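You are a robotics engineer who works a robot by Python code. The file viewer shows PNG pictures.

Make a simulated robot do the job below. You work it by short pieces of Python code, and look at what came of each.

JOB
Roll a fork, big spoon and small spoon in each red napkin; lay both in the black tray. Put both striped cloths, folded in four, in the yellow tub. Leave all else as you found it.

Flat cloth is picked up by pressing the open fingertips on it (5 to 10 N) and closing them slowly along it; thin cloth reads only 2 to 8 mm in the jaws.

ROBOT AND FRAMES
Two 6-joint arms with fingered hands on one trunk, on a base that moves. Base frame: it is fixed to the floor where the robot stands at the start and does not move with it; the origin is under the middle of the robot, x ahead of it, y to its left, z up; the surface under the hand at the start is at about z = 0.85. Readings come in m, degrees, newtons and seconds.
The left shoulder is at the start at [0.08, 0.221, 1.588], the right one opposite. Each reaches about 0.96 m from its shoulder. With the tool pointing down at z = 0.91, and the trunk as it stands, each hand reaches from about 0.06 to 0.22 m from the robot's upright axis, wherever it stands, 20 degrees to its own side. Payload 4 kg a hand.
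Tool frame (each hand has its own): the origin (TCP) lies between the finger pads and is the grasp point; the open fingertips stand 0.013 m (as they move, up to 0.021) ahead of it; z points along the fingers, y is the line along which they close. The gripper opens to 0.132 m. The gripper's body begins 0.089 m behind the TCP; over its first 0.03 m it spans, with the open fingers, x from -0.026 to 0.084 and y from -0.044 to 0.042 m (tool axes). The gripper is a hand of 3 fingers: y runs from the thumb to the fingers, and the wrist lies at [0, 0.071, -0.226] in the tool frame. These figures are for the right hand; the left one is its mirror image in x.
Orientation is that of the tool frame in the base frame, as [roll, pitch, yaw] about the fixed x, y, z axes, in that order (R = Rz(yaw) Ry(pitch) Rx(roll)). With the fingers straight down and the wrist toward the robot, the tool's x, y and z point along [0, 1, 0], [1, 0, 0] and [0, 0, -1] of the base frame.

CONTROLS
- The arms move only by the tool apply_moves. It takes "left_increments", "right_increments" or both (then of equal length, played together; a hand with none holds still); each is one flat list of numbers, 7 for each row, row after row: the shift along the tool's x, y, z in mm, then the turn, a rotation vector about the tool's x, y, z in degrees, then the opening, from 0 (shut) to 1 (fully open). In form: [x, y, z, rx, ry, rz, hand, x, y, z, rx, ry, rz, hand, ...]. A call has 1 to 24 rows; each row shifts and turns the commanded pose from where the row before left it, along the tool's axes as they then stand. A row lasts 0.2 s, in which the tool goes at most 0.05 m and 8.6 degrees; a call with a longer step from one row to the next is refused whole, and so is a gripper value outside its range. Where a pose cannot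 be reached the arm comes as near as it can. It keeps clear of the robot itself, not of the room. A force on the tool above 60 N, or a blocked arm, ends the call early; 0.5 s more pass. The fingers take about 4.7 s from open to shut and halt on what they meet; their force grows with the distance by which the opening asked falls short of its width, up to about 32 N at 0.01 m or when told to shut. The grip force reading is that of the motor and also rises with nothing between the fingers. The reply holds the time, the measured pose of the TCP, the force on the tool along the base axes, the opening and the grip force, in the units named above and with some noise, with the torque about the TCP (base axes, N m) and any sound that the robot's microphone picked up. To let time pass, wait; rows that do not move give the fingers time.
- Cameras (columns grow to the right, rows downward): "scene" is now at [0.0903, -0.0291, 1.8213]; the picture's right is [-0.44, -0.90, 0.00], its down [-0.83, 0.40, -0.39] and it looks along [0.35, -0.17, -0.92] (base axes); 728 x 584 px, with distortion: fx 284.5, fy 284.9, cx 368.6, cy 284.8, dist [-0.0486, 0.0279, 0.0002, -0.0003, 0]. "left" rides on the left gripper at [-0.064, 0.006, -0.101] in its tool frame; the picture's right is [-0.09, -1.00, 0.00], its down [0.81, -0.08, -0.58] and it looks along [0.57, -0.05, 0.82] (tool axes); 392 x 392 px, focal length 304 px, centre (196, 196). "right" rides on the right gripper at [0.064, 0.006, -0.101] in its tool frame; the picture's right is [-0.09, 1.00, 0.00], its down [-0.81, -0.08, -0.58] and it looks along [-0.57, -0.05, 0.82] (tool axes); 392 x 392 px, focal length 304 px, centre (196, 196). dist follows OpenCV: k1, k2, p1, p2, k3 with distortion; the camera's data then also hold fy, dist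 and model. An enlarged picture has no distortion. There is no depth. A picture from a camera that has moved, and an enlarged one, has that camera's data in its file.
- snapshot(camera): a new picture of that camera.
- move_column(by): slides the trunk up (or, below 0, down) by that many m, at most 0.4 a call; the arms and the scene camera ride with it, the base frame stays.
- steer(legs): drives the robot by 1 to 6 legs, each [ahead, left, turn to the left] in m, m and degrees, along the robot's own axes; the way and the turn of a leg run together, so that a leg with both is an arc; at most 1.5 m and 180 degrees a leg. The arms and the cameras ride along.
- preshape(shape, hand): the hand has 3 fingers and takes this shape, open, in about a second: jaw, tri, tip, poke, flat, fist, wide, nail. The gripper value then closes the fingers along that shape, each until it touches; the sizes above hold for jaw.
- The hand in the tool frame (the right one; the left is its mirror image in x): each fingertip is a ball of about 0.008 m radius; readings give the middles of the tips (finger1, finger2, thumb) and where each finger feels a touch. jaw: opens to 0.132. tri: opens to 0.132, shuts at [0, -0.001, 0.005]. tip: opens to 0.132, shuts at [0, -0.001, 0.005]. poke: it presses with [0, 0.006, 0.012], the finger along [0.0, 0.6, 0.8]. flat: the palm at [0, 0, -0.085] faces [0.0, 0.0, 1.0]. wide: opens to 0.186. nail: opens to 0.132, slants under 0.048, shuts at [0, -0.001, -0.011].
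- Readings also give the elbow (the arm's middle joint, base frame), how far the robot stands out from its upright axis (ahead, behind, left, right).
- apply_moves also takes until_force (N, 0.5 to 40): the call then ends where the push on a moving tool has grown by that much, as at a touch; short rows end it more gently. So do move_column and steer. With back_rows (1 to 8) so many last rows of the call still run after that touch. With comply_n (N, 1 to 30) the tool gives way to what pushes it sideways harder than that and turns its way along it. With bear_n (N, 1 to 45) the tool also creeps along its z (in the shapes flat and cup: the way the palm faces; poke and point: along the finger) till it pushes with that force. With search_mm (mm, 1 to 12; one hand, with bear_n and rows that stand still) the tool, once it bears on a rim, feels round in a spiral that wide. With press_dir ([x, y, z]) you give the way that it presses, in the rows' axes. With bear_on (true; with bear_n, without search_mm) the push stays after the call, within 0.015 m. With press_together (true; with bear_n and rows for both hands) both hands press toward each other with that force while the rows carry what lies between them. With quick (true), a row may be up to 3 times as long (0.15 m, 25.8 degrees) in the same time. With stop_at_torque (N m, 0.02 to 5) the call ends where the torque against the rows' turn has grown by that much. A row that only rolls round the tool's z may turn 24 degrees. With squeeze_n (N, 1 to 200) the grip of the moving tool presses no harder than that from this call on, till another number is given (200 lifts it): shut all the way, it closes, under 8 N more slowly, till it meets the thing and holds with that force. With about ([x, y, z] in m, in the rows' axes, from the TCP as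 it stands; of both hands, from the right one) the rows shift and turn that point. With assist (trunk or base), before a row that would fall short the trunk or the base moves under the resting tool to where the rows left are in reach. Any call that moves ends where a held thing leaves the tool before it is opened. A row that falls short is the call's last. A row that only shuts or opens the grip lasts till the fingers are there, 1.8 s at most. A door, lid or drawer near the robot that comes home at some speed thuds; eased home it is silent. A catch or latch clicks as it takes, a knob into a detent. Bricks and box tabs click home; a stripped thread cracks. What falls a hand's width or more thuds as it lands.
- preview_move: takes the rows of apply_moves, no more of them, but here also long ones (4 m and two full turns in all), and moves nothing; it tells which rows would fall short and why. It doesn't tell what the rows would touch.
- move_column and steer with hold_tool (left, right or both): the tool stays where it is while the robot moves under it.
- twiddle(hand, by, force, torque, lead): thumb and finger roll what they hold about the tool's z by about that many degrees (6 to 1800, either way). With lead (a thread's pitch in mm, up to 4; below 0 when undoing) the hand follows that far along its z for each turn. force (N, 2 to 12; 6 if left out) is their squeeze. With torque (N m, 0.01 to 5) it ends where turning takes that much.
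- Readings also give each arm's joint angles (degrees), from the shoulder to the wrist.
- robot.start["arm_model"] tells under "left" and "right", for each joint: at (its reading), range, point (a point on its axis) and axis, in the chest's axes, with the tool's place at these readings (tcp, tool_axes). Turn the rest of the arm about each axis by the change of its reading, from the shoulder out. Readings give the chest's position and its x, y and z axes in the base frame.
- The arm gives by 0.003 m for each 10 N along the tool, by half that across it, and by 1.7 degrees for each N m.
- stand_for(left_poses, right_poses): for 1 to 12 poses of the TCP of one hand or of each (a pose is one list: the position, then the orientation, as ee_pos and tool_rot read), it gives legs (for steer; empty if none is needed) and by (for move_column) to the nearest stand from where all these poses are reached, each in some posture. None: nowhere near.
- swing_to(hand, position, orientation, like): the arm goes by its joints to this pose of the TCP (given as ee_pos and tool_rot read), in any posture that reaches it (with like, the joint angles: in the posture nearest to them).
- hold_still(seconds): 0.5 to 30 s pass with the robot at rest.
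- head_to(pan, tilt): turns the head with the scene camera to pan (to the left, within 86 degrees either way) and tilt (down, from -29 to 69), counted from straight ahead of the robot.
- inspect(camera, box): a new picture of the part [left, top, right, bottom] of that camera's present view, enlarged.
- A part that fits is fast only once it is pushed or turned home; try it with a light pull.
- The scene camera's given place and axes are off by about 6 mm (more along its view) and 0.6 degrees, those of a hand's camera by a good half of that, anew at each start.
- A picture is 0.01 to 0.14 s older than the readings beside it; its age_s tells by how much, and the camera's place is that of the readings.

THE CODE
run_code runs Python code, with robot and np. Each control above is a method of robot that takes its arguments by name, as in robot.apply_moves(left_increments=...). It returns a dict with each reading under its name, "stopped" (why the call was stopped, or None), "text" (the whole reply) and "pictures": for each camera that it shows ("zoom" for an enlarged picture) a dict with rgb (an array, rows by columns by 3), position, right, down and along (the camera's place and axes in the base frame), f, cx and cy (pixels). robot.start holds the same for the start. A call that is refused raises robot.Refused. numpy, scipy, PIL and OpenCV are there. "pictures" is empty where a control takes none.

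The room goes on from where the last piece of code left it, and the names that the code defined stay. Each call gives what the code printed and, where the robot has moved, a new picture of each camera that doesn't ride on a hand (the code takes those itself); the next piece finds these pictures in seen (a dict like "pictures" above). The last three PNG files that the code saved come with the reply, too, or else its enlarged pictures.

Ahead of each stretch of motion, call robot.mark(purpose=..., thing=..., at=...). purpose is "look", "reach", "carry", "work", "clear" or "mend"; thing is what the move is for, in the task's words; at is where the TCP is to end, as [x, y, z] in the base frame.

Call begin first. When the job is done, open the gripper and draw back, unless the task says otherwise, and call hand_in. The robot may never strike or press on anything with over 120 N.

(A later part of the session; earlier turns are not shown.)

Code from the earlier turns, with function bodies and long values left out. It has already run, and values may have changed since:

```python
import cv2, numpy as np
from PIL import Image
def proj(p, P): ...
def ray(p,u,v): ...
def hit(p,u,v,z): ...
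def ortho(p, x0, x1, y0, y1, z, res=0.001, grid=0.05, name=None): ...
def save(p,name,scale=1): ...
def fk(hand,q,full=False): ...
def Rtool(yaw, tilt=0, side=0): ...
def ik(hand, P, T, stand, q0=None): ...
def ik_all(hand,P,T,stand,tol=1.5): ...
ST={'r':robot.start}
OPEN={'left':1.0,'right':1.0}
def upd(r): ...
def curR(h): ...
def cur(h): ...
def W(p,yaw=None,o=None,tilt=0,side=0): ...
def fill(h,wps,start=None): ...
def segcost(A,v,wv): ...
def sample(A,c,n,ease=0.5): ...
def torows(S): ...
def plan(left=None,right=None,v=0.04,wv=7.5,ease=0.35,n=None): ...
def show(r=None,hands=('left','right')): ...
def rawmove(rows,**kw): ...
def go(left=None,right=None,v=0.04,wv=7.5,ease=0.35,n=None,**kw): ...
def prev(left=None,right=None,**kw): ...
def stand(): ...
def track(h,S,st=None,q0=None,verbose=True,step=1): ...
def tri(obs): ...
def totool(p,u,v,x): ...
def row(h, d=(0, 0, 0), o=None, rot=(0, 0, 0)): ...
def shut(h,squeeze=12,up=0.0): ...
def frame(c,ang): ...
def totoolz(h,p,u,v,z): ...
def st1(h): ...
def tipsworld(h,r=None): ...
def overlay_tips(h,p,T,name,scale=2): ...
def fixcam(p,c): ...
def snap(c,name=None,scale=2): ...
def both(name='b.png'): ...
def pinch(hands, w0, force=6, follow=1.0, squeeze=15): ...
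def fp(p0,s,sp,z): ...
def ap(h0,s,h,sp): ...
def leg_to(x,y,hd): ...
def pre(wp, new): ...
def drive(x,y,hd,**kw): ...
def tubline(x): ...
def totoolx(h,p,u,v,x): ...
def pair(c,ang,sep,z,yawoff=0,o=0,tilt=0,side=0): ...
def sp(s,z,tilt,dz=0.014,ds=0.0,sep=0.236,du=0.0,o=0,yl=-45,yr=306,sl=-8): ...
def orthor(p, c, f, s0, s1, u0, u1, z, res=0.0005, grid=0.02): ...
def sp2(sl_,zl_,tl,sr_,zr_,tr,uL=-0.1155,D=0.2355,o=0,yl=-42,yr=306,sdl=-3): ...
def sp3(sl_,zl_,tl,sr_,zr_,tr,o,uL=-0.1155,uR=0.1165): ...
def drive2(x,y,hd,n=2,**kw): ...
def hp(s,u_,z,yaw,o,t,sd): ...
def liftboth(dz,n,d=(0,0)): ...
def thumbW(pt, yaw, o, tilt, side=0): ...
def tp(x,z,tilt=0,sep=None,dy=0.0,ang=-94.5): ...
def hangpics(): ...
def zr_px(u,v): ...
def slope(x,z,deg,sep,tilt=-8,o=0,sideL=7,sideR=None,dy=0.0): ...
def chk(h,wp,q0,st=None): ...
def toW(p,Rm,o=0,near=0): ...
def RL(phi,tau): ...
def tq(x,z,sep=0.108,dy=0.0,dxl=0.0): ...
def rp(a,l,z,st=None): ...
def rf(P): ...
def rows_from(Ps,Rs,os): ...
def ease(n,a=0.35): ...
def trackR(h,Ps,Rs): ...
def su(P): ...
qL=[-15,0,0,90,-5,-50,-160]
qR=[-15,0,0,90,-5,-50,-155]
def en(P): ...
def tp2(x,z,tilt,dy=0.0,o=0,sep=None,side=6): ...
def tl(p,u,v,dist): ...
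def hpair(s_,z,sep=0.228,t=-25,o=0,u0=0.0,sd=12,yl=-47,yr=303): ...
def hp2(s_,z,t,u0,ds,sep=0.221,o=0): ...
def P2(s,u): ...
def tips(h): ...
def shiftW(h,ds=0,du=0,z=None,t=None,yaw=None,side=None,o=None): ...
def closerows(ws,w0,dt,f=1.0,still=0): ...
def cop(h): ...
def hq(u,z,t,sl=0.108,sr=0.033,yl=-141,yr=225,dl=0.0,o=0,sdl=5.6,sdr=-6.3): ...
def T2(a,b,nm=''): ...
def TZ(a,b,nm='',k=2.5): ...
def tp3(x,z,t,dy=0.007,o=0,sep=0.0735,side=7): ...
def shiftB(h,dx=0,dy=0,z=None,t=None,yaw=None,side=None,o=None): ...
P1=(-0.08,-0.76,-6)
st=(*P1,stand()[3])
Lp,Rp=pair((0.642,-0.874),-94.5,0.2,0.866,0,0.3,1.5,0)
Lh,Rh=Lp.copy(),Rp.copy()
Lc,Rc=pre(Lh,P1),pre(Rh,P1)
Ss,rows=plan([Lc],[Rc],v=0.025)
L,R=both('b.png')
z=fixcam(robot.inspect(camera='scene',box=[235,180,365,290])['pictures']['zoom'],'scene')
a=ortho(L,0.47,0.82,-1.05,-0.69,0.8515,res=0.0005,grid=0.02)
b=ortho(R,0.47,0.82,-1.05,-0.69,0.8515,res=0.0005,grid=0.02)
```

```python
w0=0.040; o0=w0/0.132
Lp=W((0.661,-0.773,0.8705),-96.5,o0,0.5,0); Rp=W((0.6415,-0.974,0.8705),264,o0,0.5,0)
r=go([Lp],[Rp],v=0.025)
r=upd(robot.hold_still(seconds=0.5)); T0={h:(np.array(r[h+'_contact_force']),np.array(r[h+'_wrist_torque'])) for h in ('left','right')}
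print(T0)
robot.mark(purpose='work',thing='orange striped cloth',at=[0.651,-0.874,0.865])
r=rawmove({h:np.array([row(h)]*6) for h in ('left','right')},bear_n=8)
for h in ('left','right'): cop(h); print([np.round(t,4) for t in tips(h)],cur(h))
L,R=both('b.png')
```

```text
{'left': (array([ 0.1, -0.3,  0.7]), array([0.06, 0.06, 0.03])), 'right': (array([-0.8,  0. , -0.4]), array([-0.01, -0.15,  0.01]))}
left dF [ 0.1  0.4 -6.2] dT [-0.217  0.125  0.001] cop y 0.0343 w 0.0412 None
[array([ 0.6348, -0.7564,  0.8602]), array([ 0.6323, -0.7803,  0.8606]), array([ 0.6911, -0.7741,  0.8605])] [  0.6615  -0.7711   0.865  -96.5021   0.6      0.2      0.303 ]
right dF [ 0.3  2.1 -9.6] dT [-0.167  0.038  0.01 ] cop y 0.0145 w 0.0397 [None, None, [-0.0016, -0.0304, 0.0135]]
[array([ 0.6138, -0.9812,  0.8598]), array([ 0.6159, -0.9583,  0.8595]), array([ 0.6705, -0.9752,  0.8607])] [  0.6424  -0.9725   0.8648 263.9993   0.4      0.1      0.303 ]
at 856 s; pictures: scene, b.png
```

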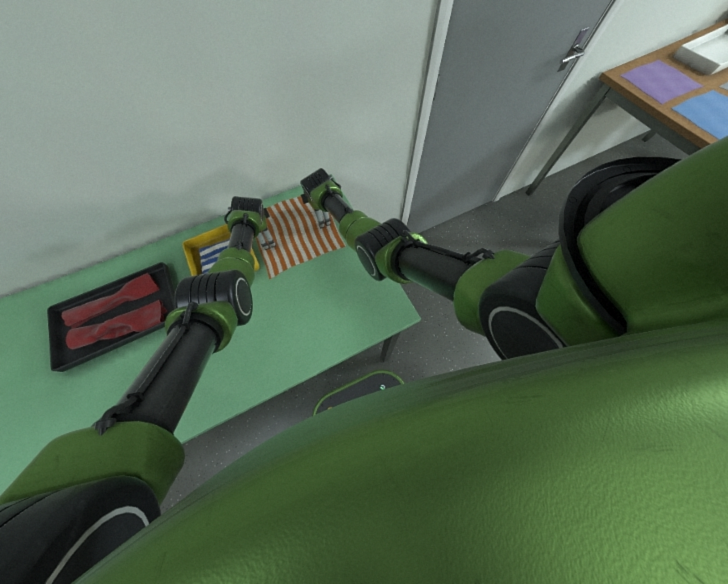

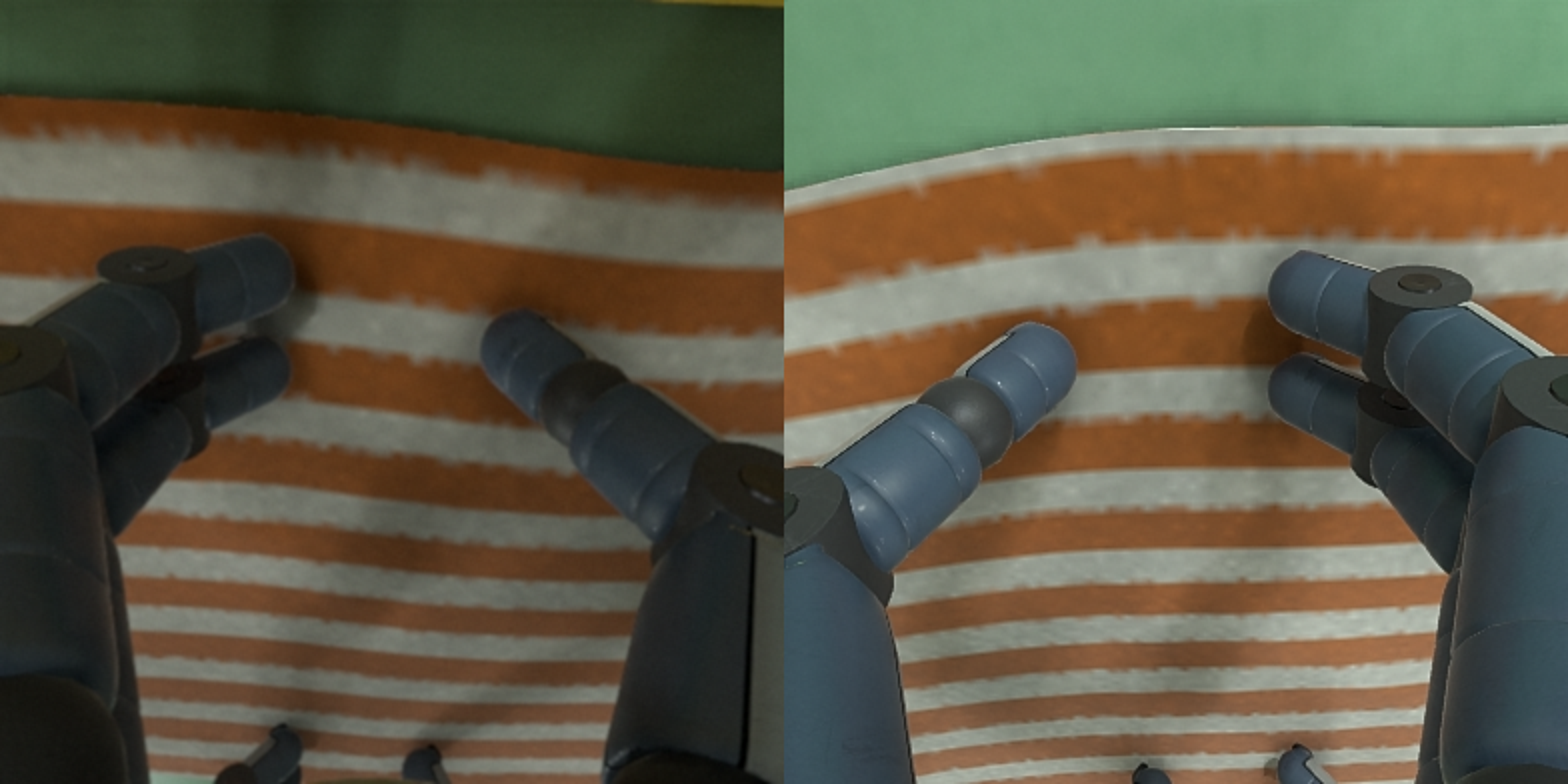

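```python
ws=[0.040,0.040,0.036,0.032,0.028,0.024,0.020,0.016,0.012,0.008,0.004,0.0]
prog=[0.1,0.1,0.2,0.25,0.35,0.45,0.5,0.5,0.3,0.0]
rl=closerows(ws,0.040,[1.2,0]+prog,f=0)+[[0]*7]*2; rr=closerows(ws,0.040,[0.8,0]+prog,f=0)+[[0]*7]*2
r=rawmove({'left':np.array(rl,float),'right':np.array(rr,float)},bear_n=8,squeeze_n=18)
for h in ('left','right'): st1(h); cop(h)
L,R=both('b.png')
z=fixcam(robot.inspect(camera='scene',box=[235,180,365,290])['pictures']['zoom'],'scene')
ortho(z,0.44,0.82,-1.06,-0.68,0.852,res=0.0005,grid=0.02,name='o.png')
```

```text
[0.6625, -0.7724, 0.8655] w 0.0198 g 0.2 F [-1.7, 1.1, 13.5] touch None tips [[-0.012, 0.0188, 0.0065], [0.0123, 0.0212, 0.0062], [0.0001, -0.017, 0.0025]]
left dF [ -1.1   2.4 -12.7] dT [0.091 0.008 0.041] cop y -0.0097 w 0.0198 None
[0.6426, -0.9721, 0.8625] w 0.013 g 1.7 F [-1.3, -0.5, 10.0] touch [None, None, [-0.0018, -0.0108, 0.012]] tips [[0.0122, 0.0104, 0.0028], [-0.0126, 0.0101, 0.003], [0.0001, -0.0096, 0.0014]]
right dF [  0.6   0.8 -10.4] dT [-0.028  0.023  0.001] cop y 0.0016 w 0.013 [None, None, [-0.0018, -0.0108, 0.012]]
at 858 s; pictures: scene, b.png, o.png
```

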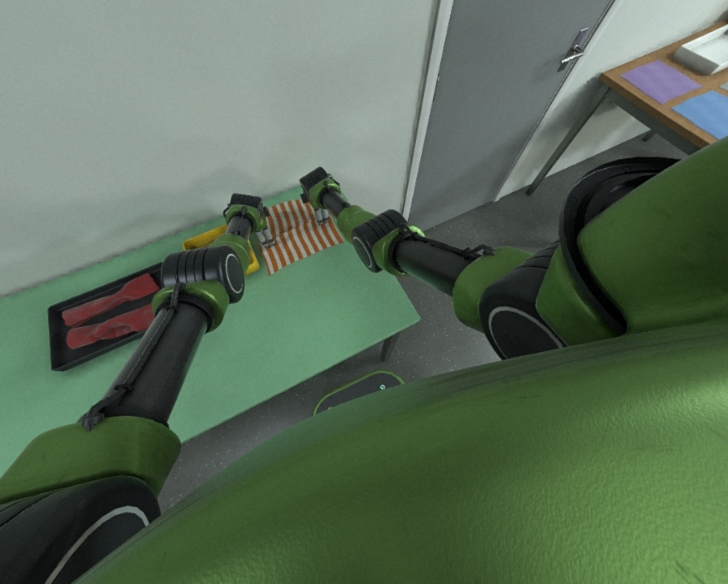

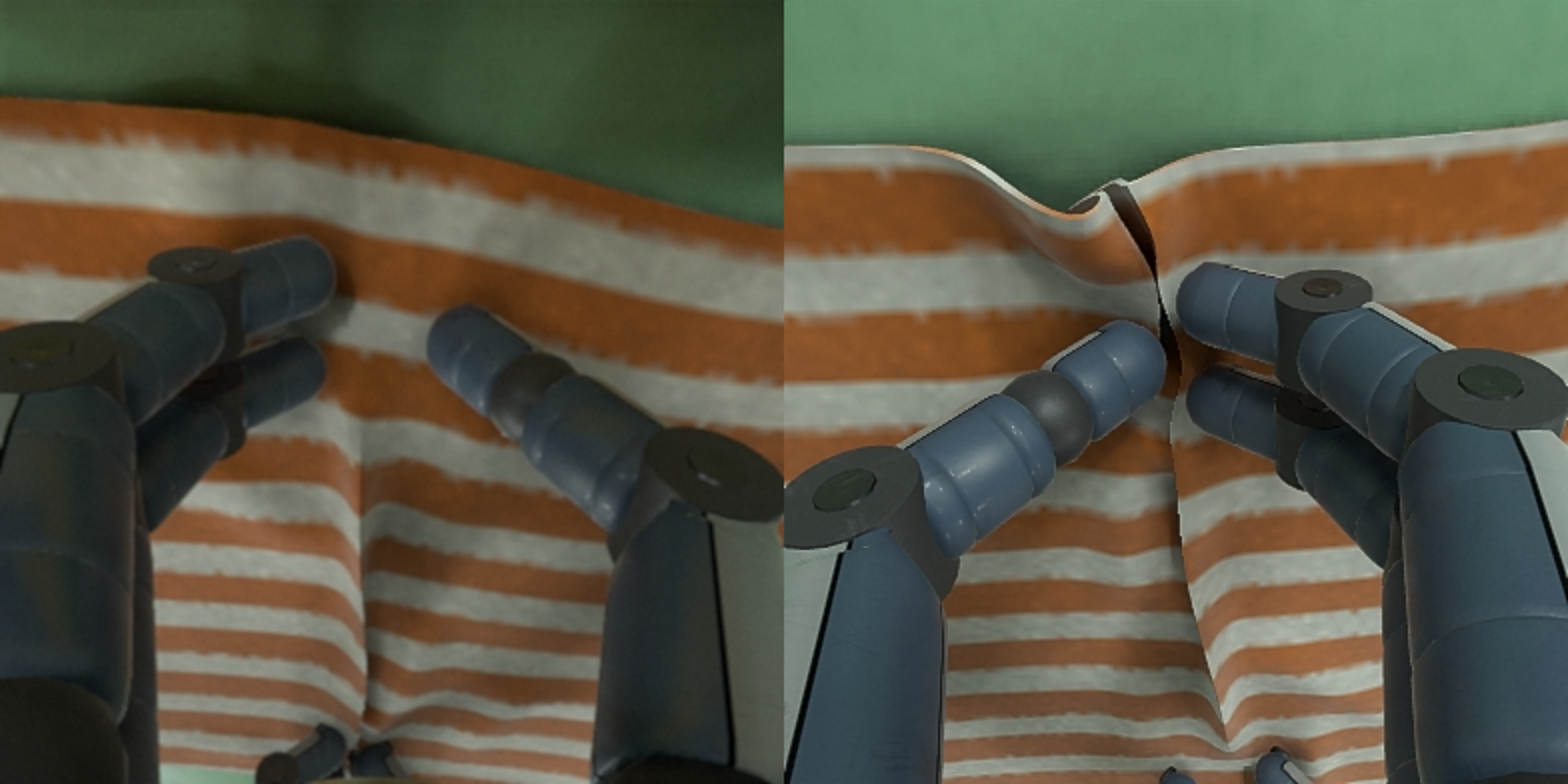

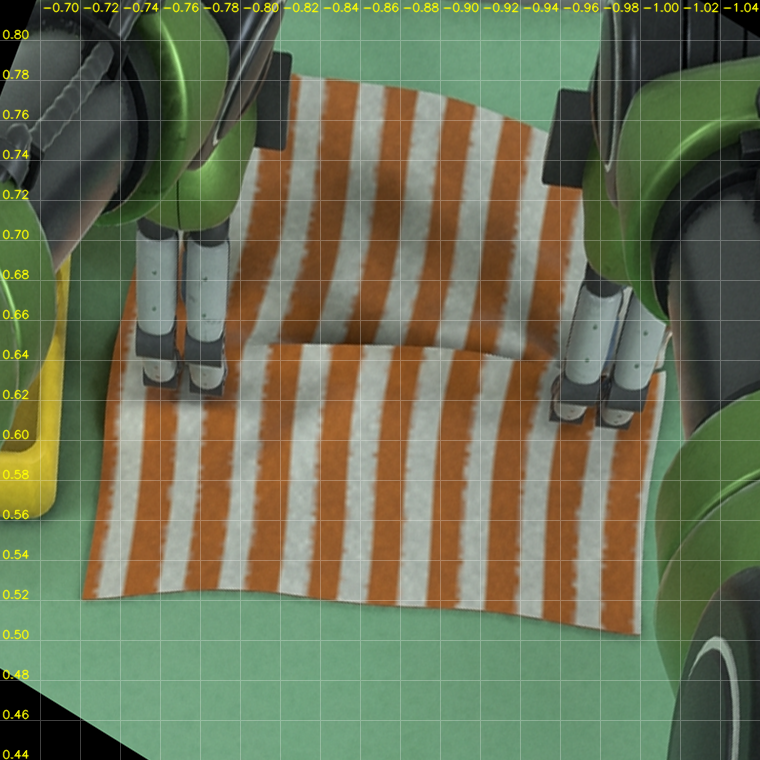

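```python
print(r['text'][:2500]); print(OPEN)
```

```text
time_s: 858.1
left_ee_pos: [0.6625, -0.7724, 0.8655]
left_tool_rot: [177.9, -0.3, -96.6]
left_contact_force: [-1.7, 1.1, 13.5]
left_wrist_torque: [0.04, -0.03, -0.01]
left_width: 0.0198
left_grasp_force: 0.2
left_shape: jaw
left_fingertips: [[-0.012, 0.0188, 0.0065], [0.0123, 0.0212, 0.0062], [0.0001, -0.017, 0.0025]]
left_joint angles: [-15.1, 52.3, 0.0, 13.2, -17.5, -29.6, -153.1]
left_elbow: [0.324, -0.658, 1.27]
left hand out of reach, approached as far as the arm can: row 7 (row 7: the arm is stretched; short by 0.0 m and 0.0 degrees)
right_ee_pos: [0.6426, -0.9721, 0.8625]
right_tool_rot: [177.9, -0.2, -95.9]
right_contact_force: [-1.3, -0.5, 10.0]
right_wrist_torque: [-0.03, -0.12, 0.01]
right_width: 0.013
right_grasp_force: 1.7
right_shape: jaw
right_fingertips: [[0.0122, 0.0104, 0.0028], [-0.0126, 0.0101, 0.003], [0.0001, -0.0096, 0.0014]]
right_touch: [-, -, [-0.0018, -0.0108, 0.012]]
right_joint angles: [-7.6, 42.1, 0.0, 32.9, -8.1, -37.6, -167.6]
right_elbow: [0.26, -0.975, 1.217]
left joints allow a turn about the tool's z of: [10.0, 0.0]
right joints allow a turn about the tool's z of: [20.0, 0.0]
trunk travel left (down, up): [-0.722, 0.118]
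robot x, y, heading: [-0.075, -0.7607, -5.8]
stands out: [0.8, 0.29, 0.31, 0.3]
chest position: [-0.0759, -0.7564, 1.4694]
chest axes: [[0.9949, -0.1007, -0.0007], [0.1007, 0.9949, 0.0002], [0.0007, -0.0002, 1.0]]
head pan, tilt: [-25.9, 66.6]
{'left': 0.0, 'right': 0.0}
at 858 s; pictures: none, as the robot has not moved
```

```python
robot.mark(purpose='mend',thing='orange striped cloth',at=[0.665,-0.775,0.866])
rl=np.array([row('left',(0,0,0.005),o=0.15),row('left',(0,0,0.003),o=0.15),row('left',(0,0,0.001),o=0.2),row('left',(0.001,-0.001,0),o=0.26),row('left',(0.001,-0.001,0),o=0.318),row('left',o=0.318)])
rr=np.array([[0,0,0,-0.4,0,0,0.012/0.132],[0,0,0,-0.4,0,0,0.008/0.132],[0,0,0,-0.3,0,0,0.004/0.132],[0]*7,[0]*7,[0]*7],float)
r=rawmove({'left':rl,'right':rr},squeeze_n=18); show()
r=upd(robot.move_column(by=-0.04,hold_tool='both')); show(r)
L,R=both('b.png')
z=fixcam(robot.inspect(camera='scene',box=[235,180,365,290])['pictures']['zoom'],'scene')
ortho(z,0.44,0.82,-1.06,-0.68,0.852,res=0.0005,grid=0.02,name='o.png')
```

```text
t 860.1 stopped: None | base [-0.0749, -0.7607, -5.8] chest z 1.4692
  left [ 0.6626 -0.7726  0.8683] [-96.5   2.6   0.1] w 0.0431 g 0.0 F [0.0, 0.0, 0.3] q [-15.2, 49.2, 0.0, 20.4, -15.7, -33.9, -155.3]
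  right [ 0.644 -0.972  0.862] [264.1   3.3  -0.1] w 0.0084 g 18.4 F [-3.3, 0.0, 11.5] q [-7.4, 43.5, 0.0, 30.5, -7.4, -37.6, -168.0]
t 861.6 stopped: None | base [-0.0749, -0.7607, -5.8] chest z 1.43
  left [ 0.6625 -0.7726  0.869 ] [-96.5   2.5   0.1] w 0.0428 g 0.0 F [0.4, 0.2, 1.2] q [-15.2, 42.3, 0.0, 40.8, -11.9, -47.0, -160.2]
  right [ 0.6434 -0.972   0.8621] [264.1   3.2  -0.1] w 0.0084 g 18.3 F [-0.5, 0.6, 8.5] q [-7.4, 39.0, 0.0, 45.7, -6.0, -48.1, -169.8]
at 862 s; pictures: scene, b.png, o.png
```

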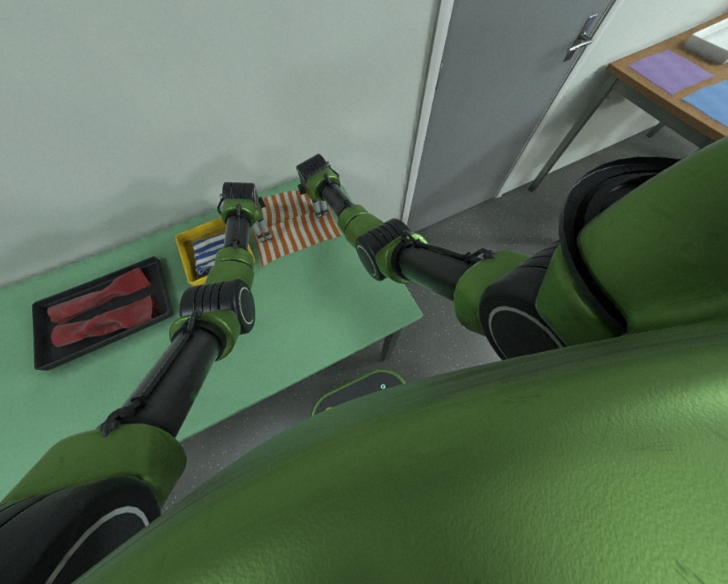

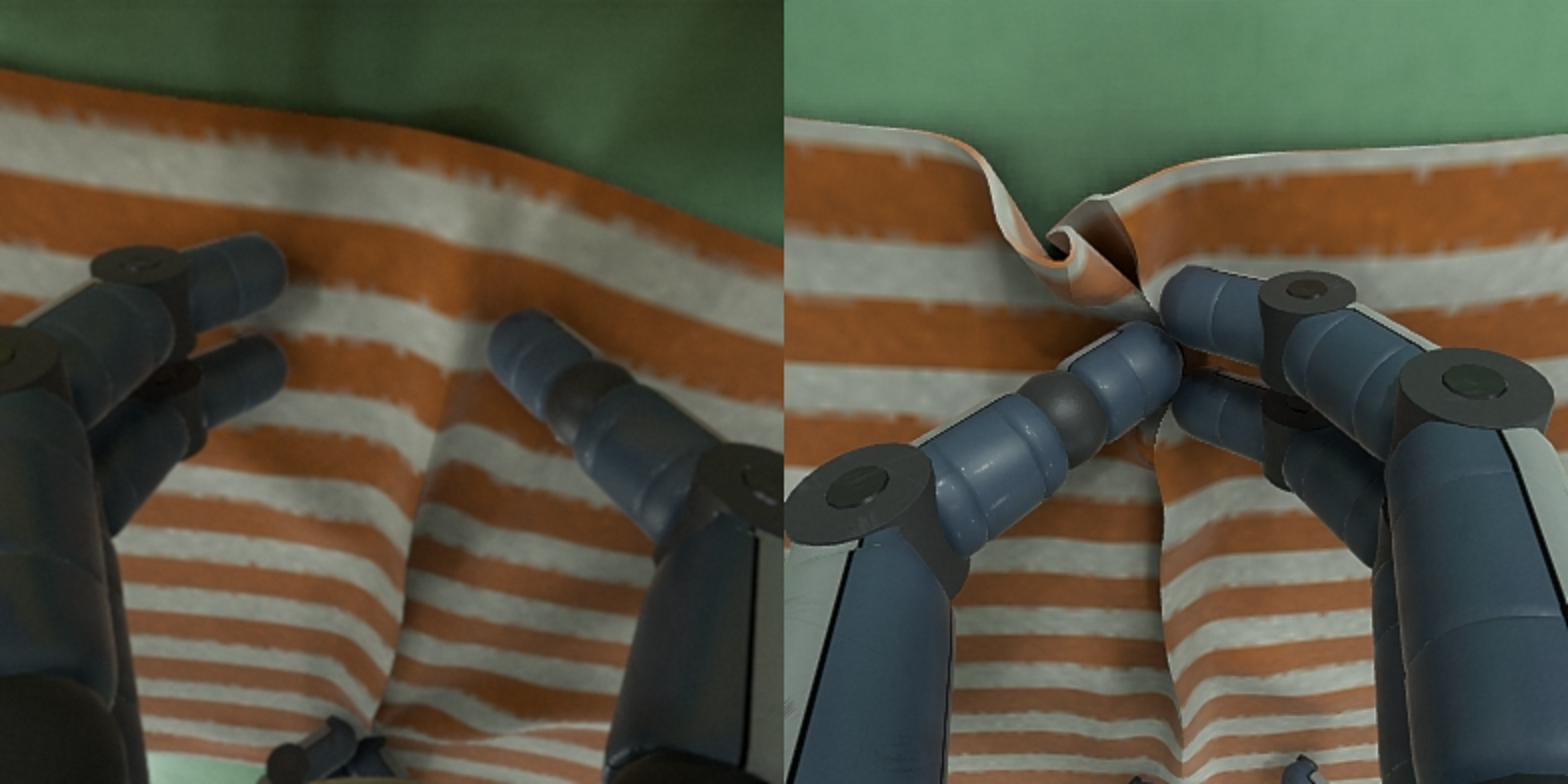

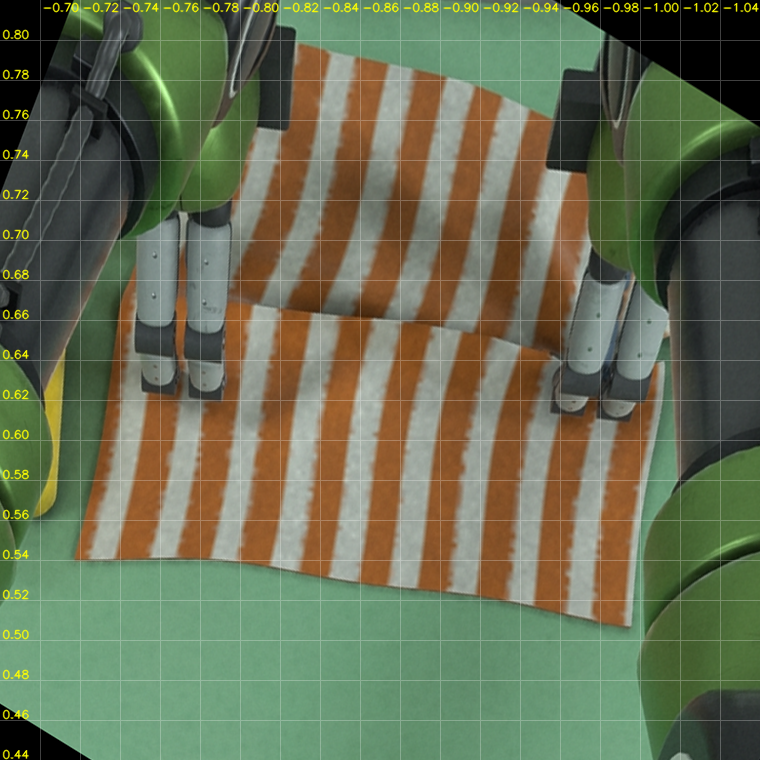

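```python
print(np.round(hit(L,225,186,0.858),4),np.round(hit(L,215,235,0.862),4),np.round(hit(L,235,70,0.855),4))
for cz in (1.43,1.41):
  for t in (1.5,4.5):
    print(cz,t,chk('left',W((0.681,-0.780,0.862),-99,0,t,0),ST['r']['left_joint angles'],(*stand()[:3],cz)))
print(chk('left',cur('left'),ST['r']['left_joint angles']))
```

```text
[ 0.6747 -0.7844  0.858 ] [ 0.6707 -0.8101  0.862 ] [ 0.6768 -0.7363  0.855 ]
1.43 1.5 (array([ -15.,   48.,   27.,  -12.,  -38., -162.]), np.float64(0.0))
1.43 4.5 (array([ -14.,   56.,   12.,  -12.,  -34., -161.]), np.float64(2.0))
1.41 1.5 (array([ -15.,   46.,   36.,  -10.,  -44., -164.]), np.float64(0.0))
1.41 4.5 (array([ -14.,   50.,   27.,  -10.,  -43., -164.]), np.float64(0.0))
(array([ -15.,   42.,   42.,  -12.,  -47., -161.]), np.float64(0.0))
at 862 s; pictures: none, as the robot has not moved
```

```python
r=upd(robot.move_column(by=-0.03,hold_tool='both'))
o0=0.04/0.132
r=go(left=[W((0.667,-0.774,0.876),-97.5,o0,2,0),W((0.678,-0.778,0.875),-99,o0,1.6,0),W((0.679,-0.779,0.870),-99,o0,1.6,0)],v=0.008)
r=upd(robot.hold_still(seconds=0.5)); T0['left']=(np.array(r['left_contact_force']),np.array(r['left_wrist_torque']))
r=rawmove({'left':np.array([row('left')]*5)},bear_n=7); cop('left'); show()
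L,R=both('b.png')
```

```text
left dF [-0.5  0.3 -6.2] dT [ 0.119 -0.078 -0.051] cop y -0.0199 w 0.0406 None
t 866.4 stopped: None | base [-0.0749, -0.7607, -5.8] chest z 1.3997
  left [ 0.6815 -0.7796  0.8654] [-98.9   1.1   0.2] w 0.0406 g 0.1 F [0.0, 0.6, 6.9] q [-15.1, 45.3, 0.0, 39.5, -10.2, -46.7, -163.6]
  right [ 0.6431 -0.972   0.862 ] [264.    3.2  -0.1] w 0.0084 g 18.2 F [-1.1, 0.0, 8.4] q [-7.5, 38.0, 0.0, 52.5, -5.6, -54.0, -170.5]
at 866 s; pictures: scene, b.png
```

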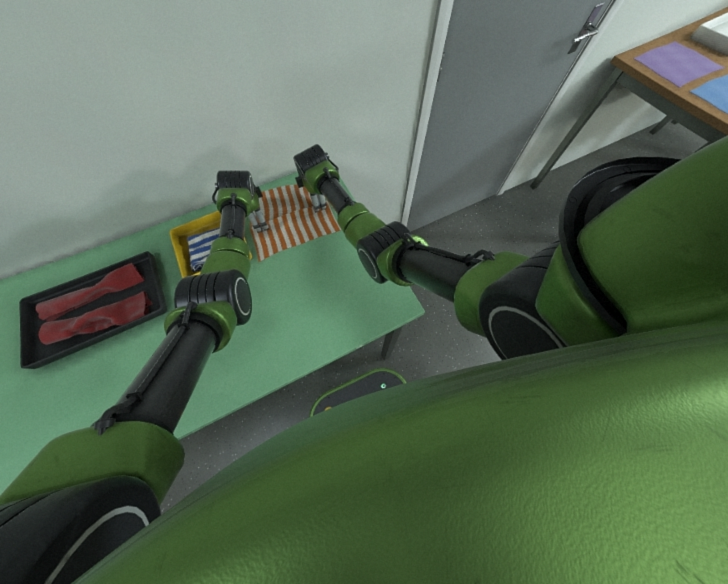

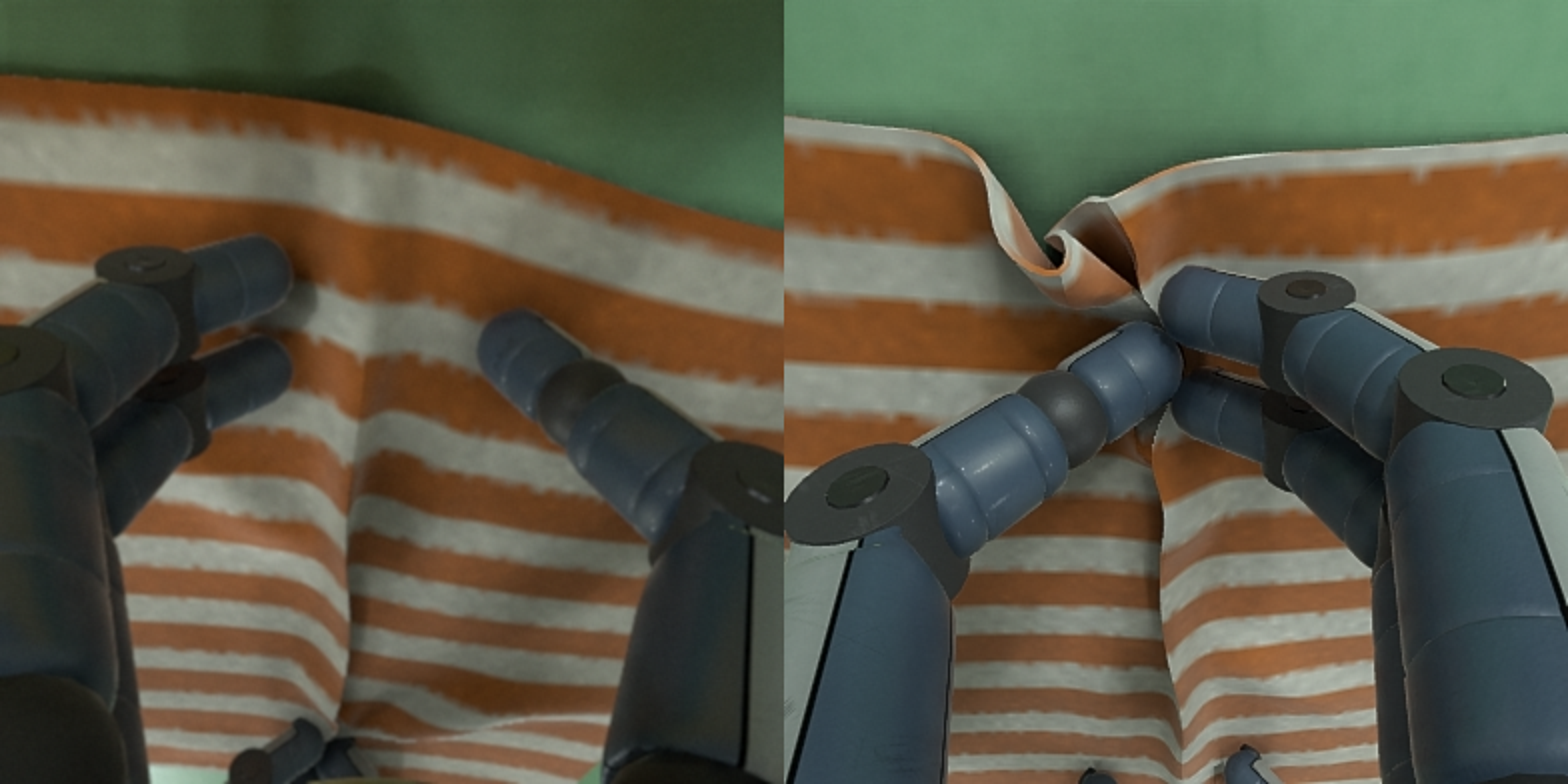

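```python
robot.mark(purpose='work',thing='orange striped cloth',at=[0.681,-0.78,0.865])
ws=[0.040,0.036,0.032,0.028,0.024,0.020,0.016,0.012,0.008,0.004,0.0]
rl=closerows(ws,0.040,[-0.4,0,0.1,0.15,0.2,0.3,0.4,0.5,0.5,0.3,0.0],f=0)+[[0]*7]*2
r=rawmove({'left':np.array(rl,float)},bear_n=8,squeeze_n=18); st1('left'); print([l for l in r['text'].split('\n') if 'reach' in l])
L,R=both('b0.png')
r=liftboth(0.03,4); show()
L,R=both('b.png')
z=fixcam(robot.inspect(camera='scene',box=[225,165,365,285])['pictures']['zoom'],'scene')
ortho(z,0.44,0.82,-1.06,-0.68,0.852,res=0.0005,grid=0.02,name='o.png')
```

```text
[0.6815, -0.7801, 0.8625] w 0.0074 g 18.1 F [-1.6, 0.2, 9.0] touch None tips [[-0.0121, 0.0066, 0.0031], [0.0122, 0.0064, 0.0027], [-0.0004, -0.0046, 0.0006]]
[]
t 871.5 stopped: None | base [-0.0749, -0.7607, -5.8] chest z 1.3996
  left [ 0.6805 -0.7797  0.8884] [-98.9   3.6  -0. ] w 0.0043 g 18.1 F [0.5, -1.2, 0.1] q [-15.0, 46.0, 0.0, 42.6, -8.8, -53.0, -165.1]
  right [ 0.6415 -0.9723  0.887 ] [264.1   3.5  -0.1] w 0.0071 g 18.3 F [-0.4, 0.9, -1.0] q [-7.5, 37.1, 0.0, 58.5, -5.2, -59.2, -171.2]
at 872 s; pictures: scene, b0.png, b.png, o.png
```

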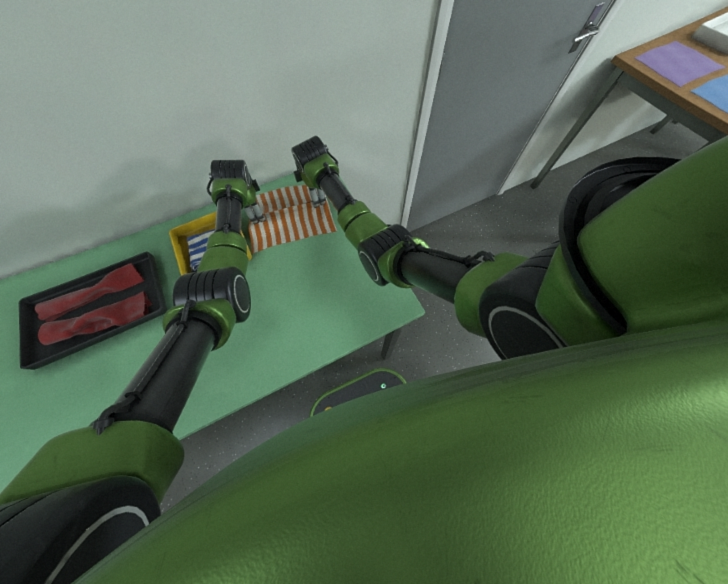

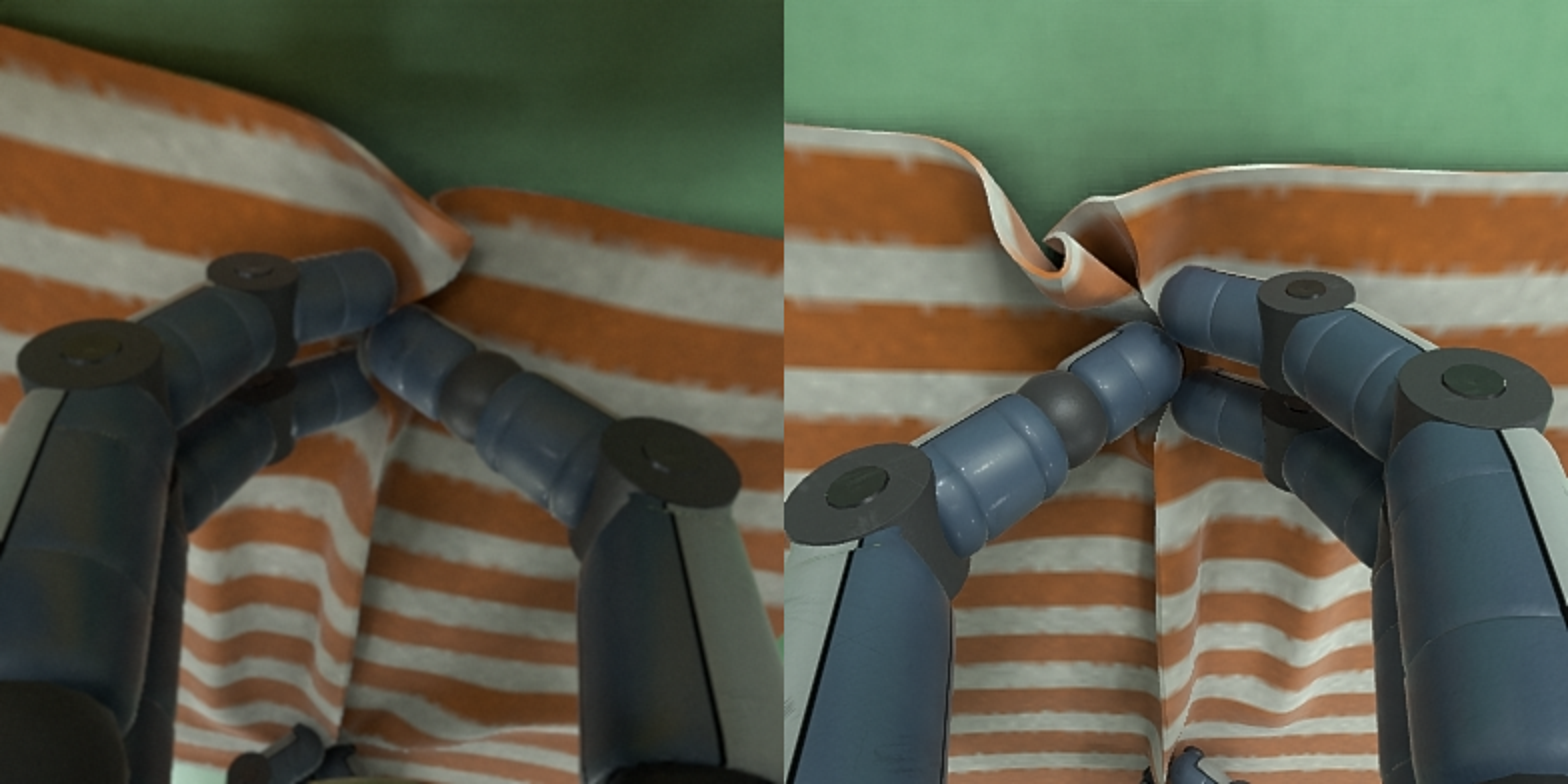

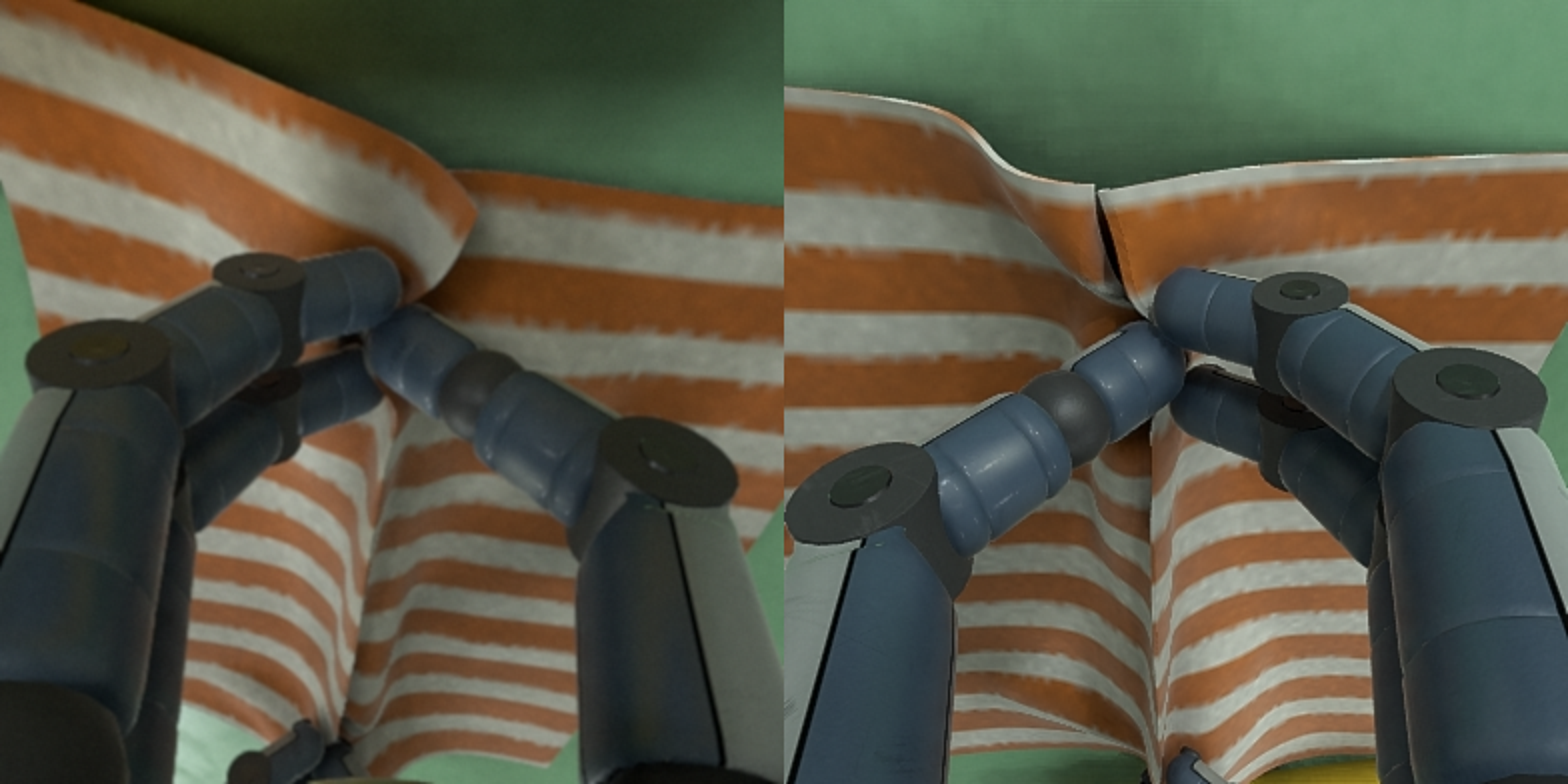

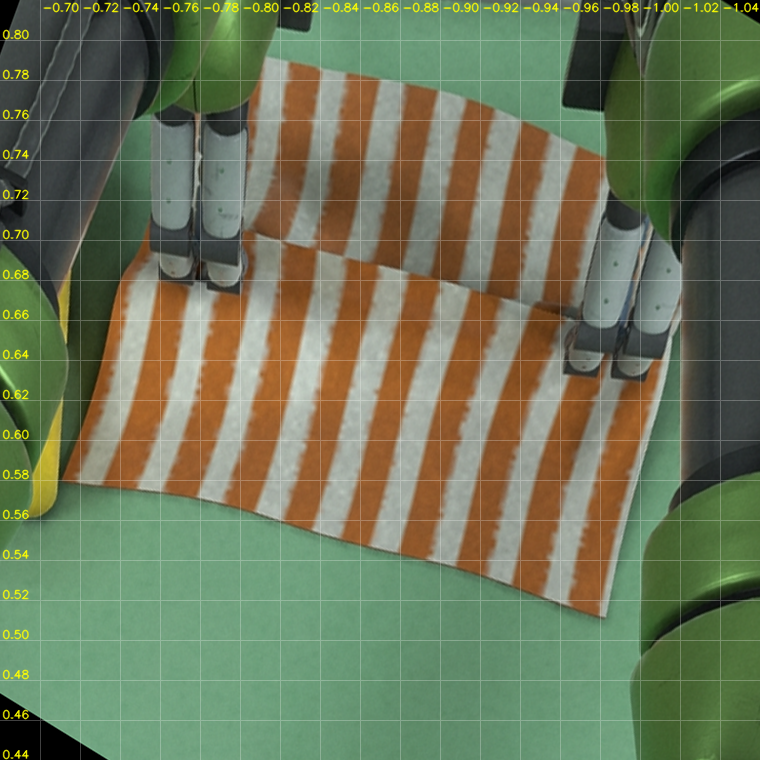

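```python
a=ortho(L,0.49,0.84,-1.05,-0.69,0.8515,res=0.0005,grid=0.02); b=ortho(R,0.49,0.84,-1.05,-0.69,0.8515,res=0.0005,grid=0.02)
Image.fromarray(np.hstack([a,b])).save('o.png'); save(z,'z.png',1.5)
```

```text
at 872 s; pictures: o.png, z.png
```

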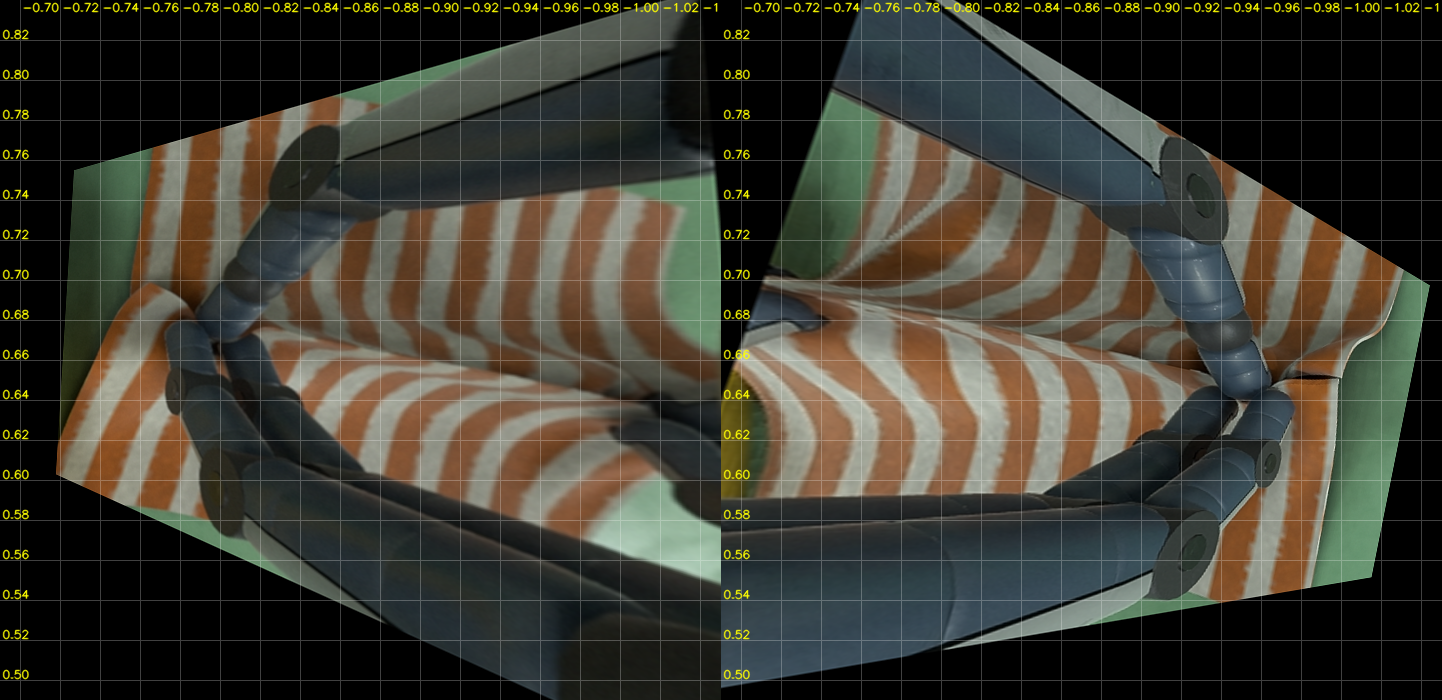

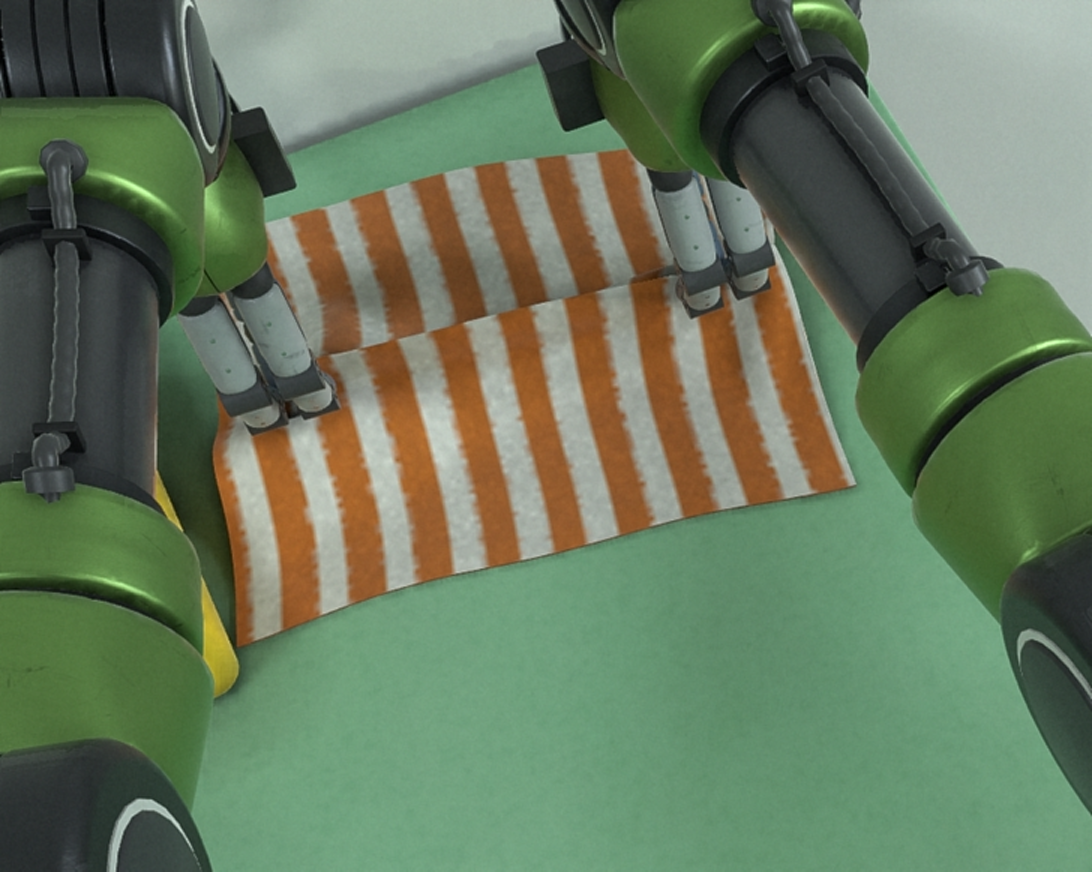

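```python
robot.mark(purpose='mend',thing='orange striped cloth',at=[0.685,-0.78,0.865])
r=go(left=[W((0.668,-0.7775,0.8645),-100,0,-3,0)],v=0.012)
w=0.036
ws=[0.008,0.014,0.020,0.026,0.031,w]; last=0.004; rows=[]
for x in ws: rows.append([0,-(x-last)*500,0,0,0,0,x/0.132]); last=x
rows+=[[0,0,0,0,0,0,w/0.132]]*2
r=rawmove({'left':np.array(rows,float)},bear_n=3); show(); print([np.round(t,4) for t in tips('left')])
L,R=both('b.png')
z=fixcam(robot.inspect(camera='scene',box=[225,165,365,285])['pictures']['zoom'],'scene')
ortho(z,0.46,0.84,-1.06,-0.68,0.852,res=0.0005,grid=0.02,name='o.png')
```

```text
t 874.9 stopped: None | base [-0.0749, -0.7607, -5.8] chest z 1.3997
  left [ 0.6835 -0.7803  0.8675] [-100.    -2.6   -0. ] w 0.0378 g 0.0 F [-1.2, 0.7, 4.7] q [-15.3, 41.5, 0.0, 46.0, -10.5, -45.8, -164.5]
  right [ 0.6415 -0.9723  0.8865] [264.1   3.4  -0.1] w 0.0071 g 17.6 F [-0.5, 0.6, -0.4] q [-7.4, 37.3, 0.0, 58.0, -5.2, -58.9, -171.1]
[array([ 0.6567, -0.7637,  0.8602]), array([ 0.6535, -0.7868,  0.8605]), array([ 0.711 , -0.7847,  0.8641])]
at 875 s; pictures: scene, b.png, o.png
```

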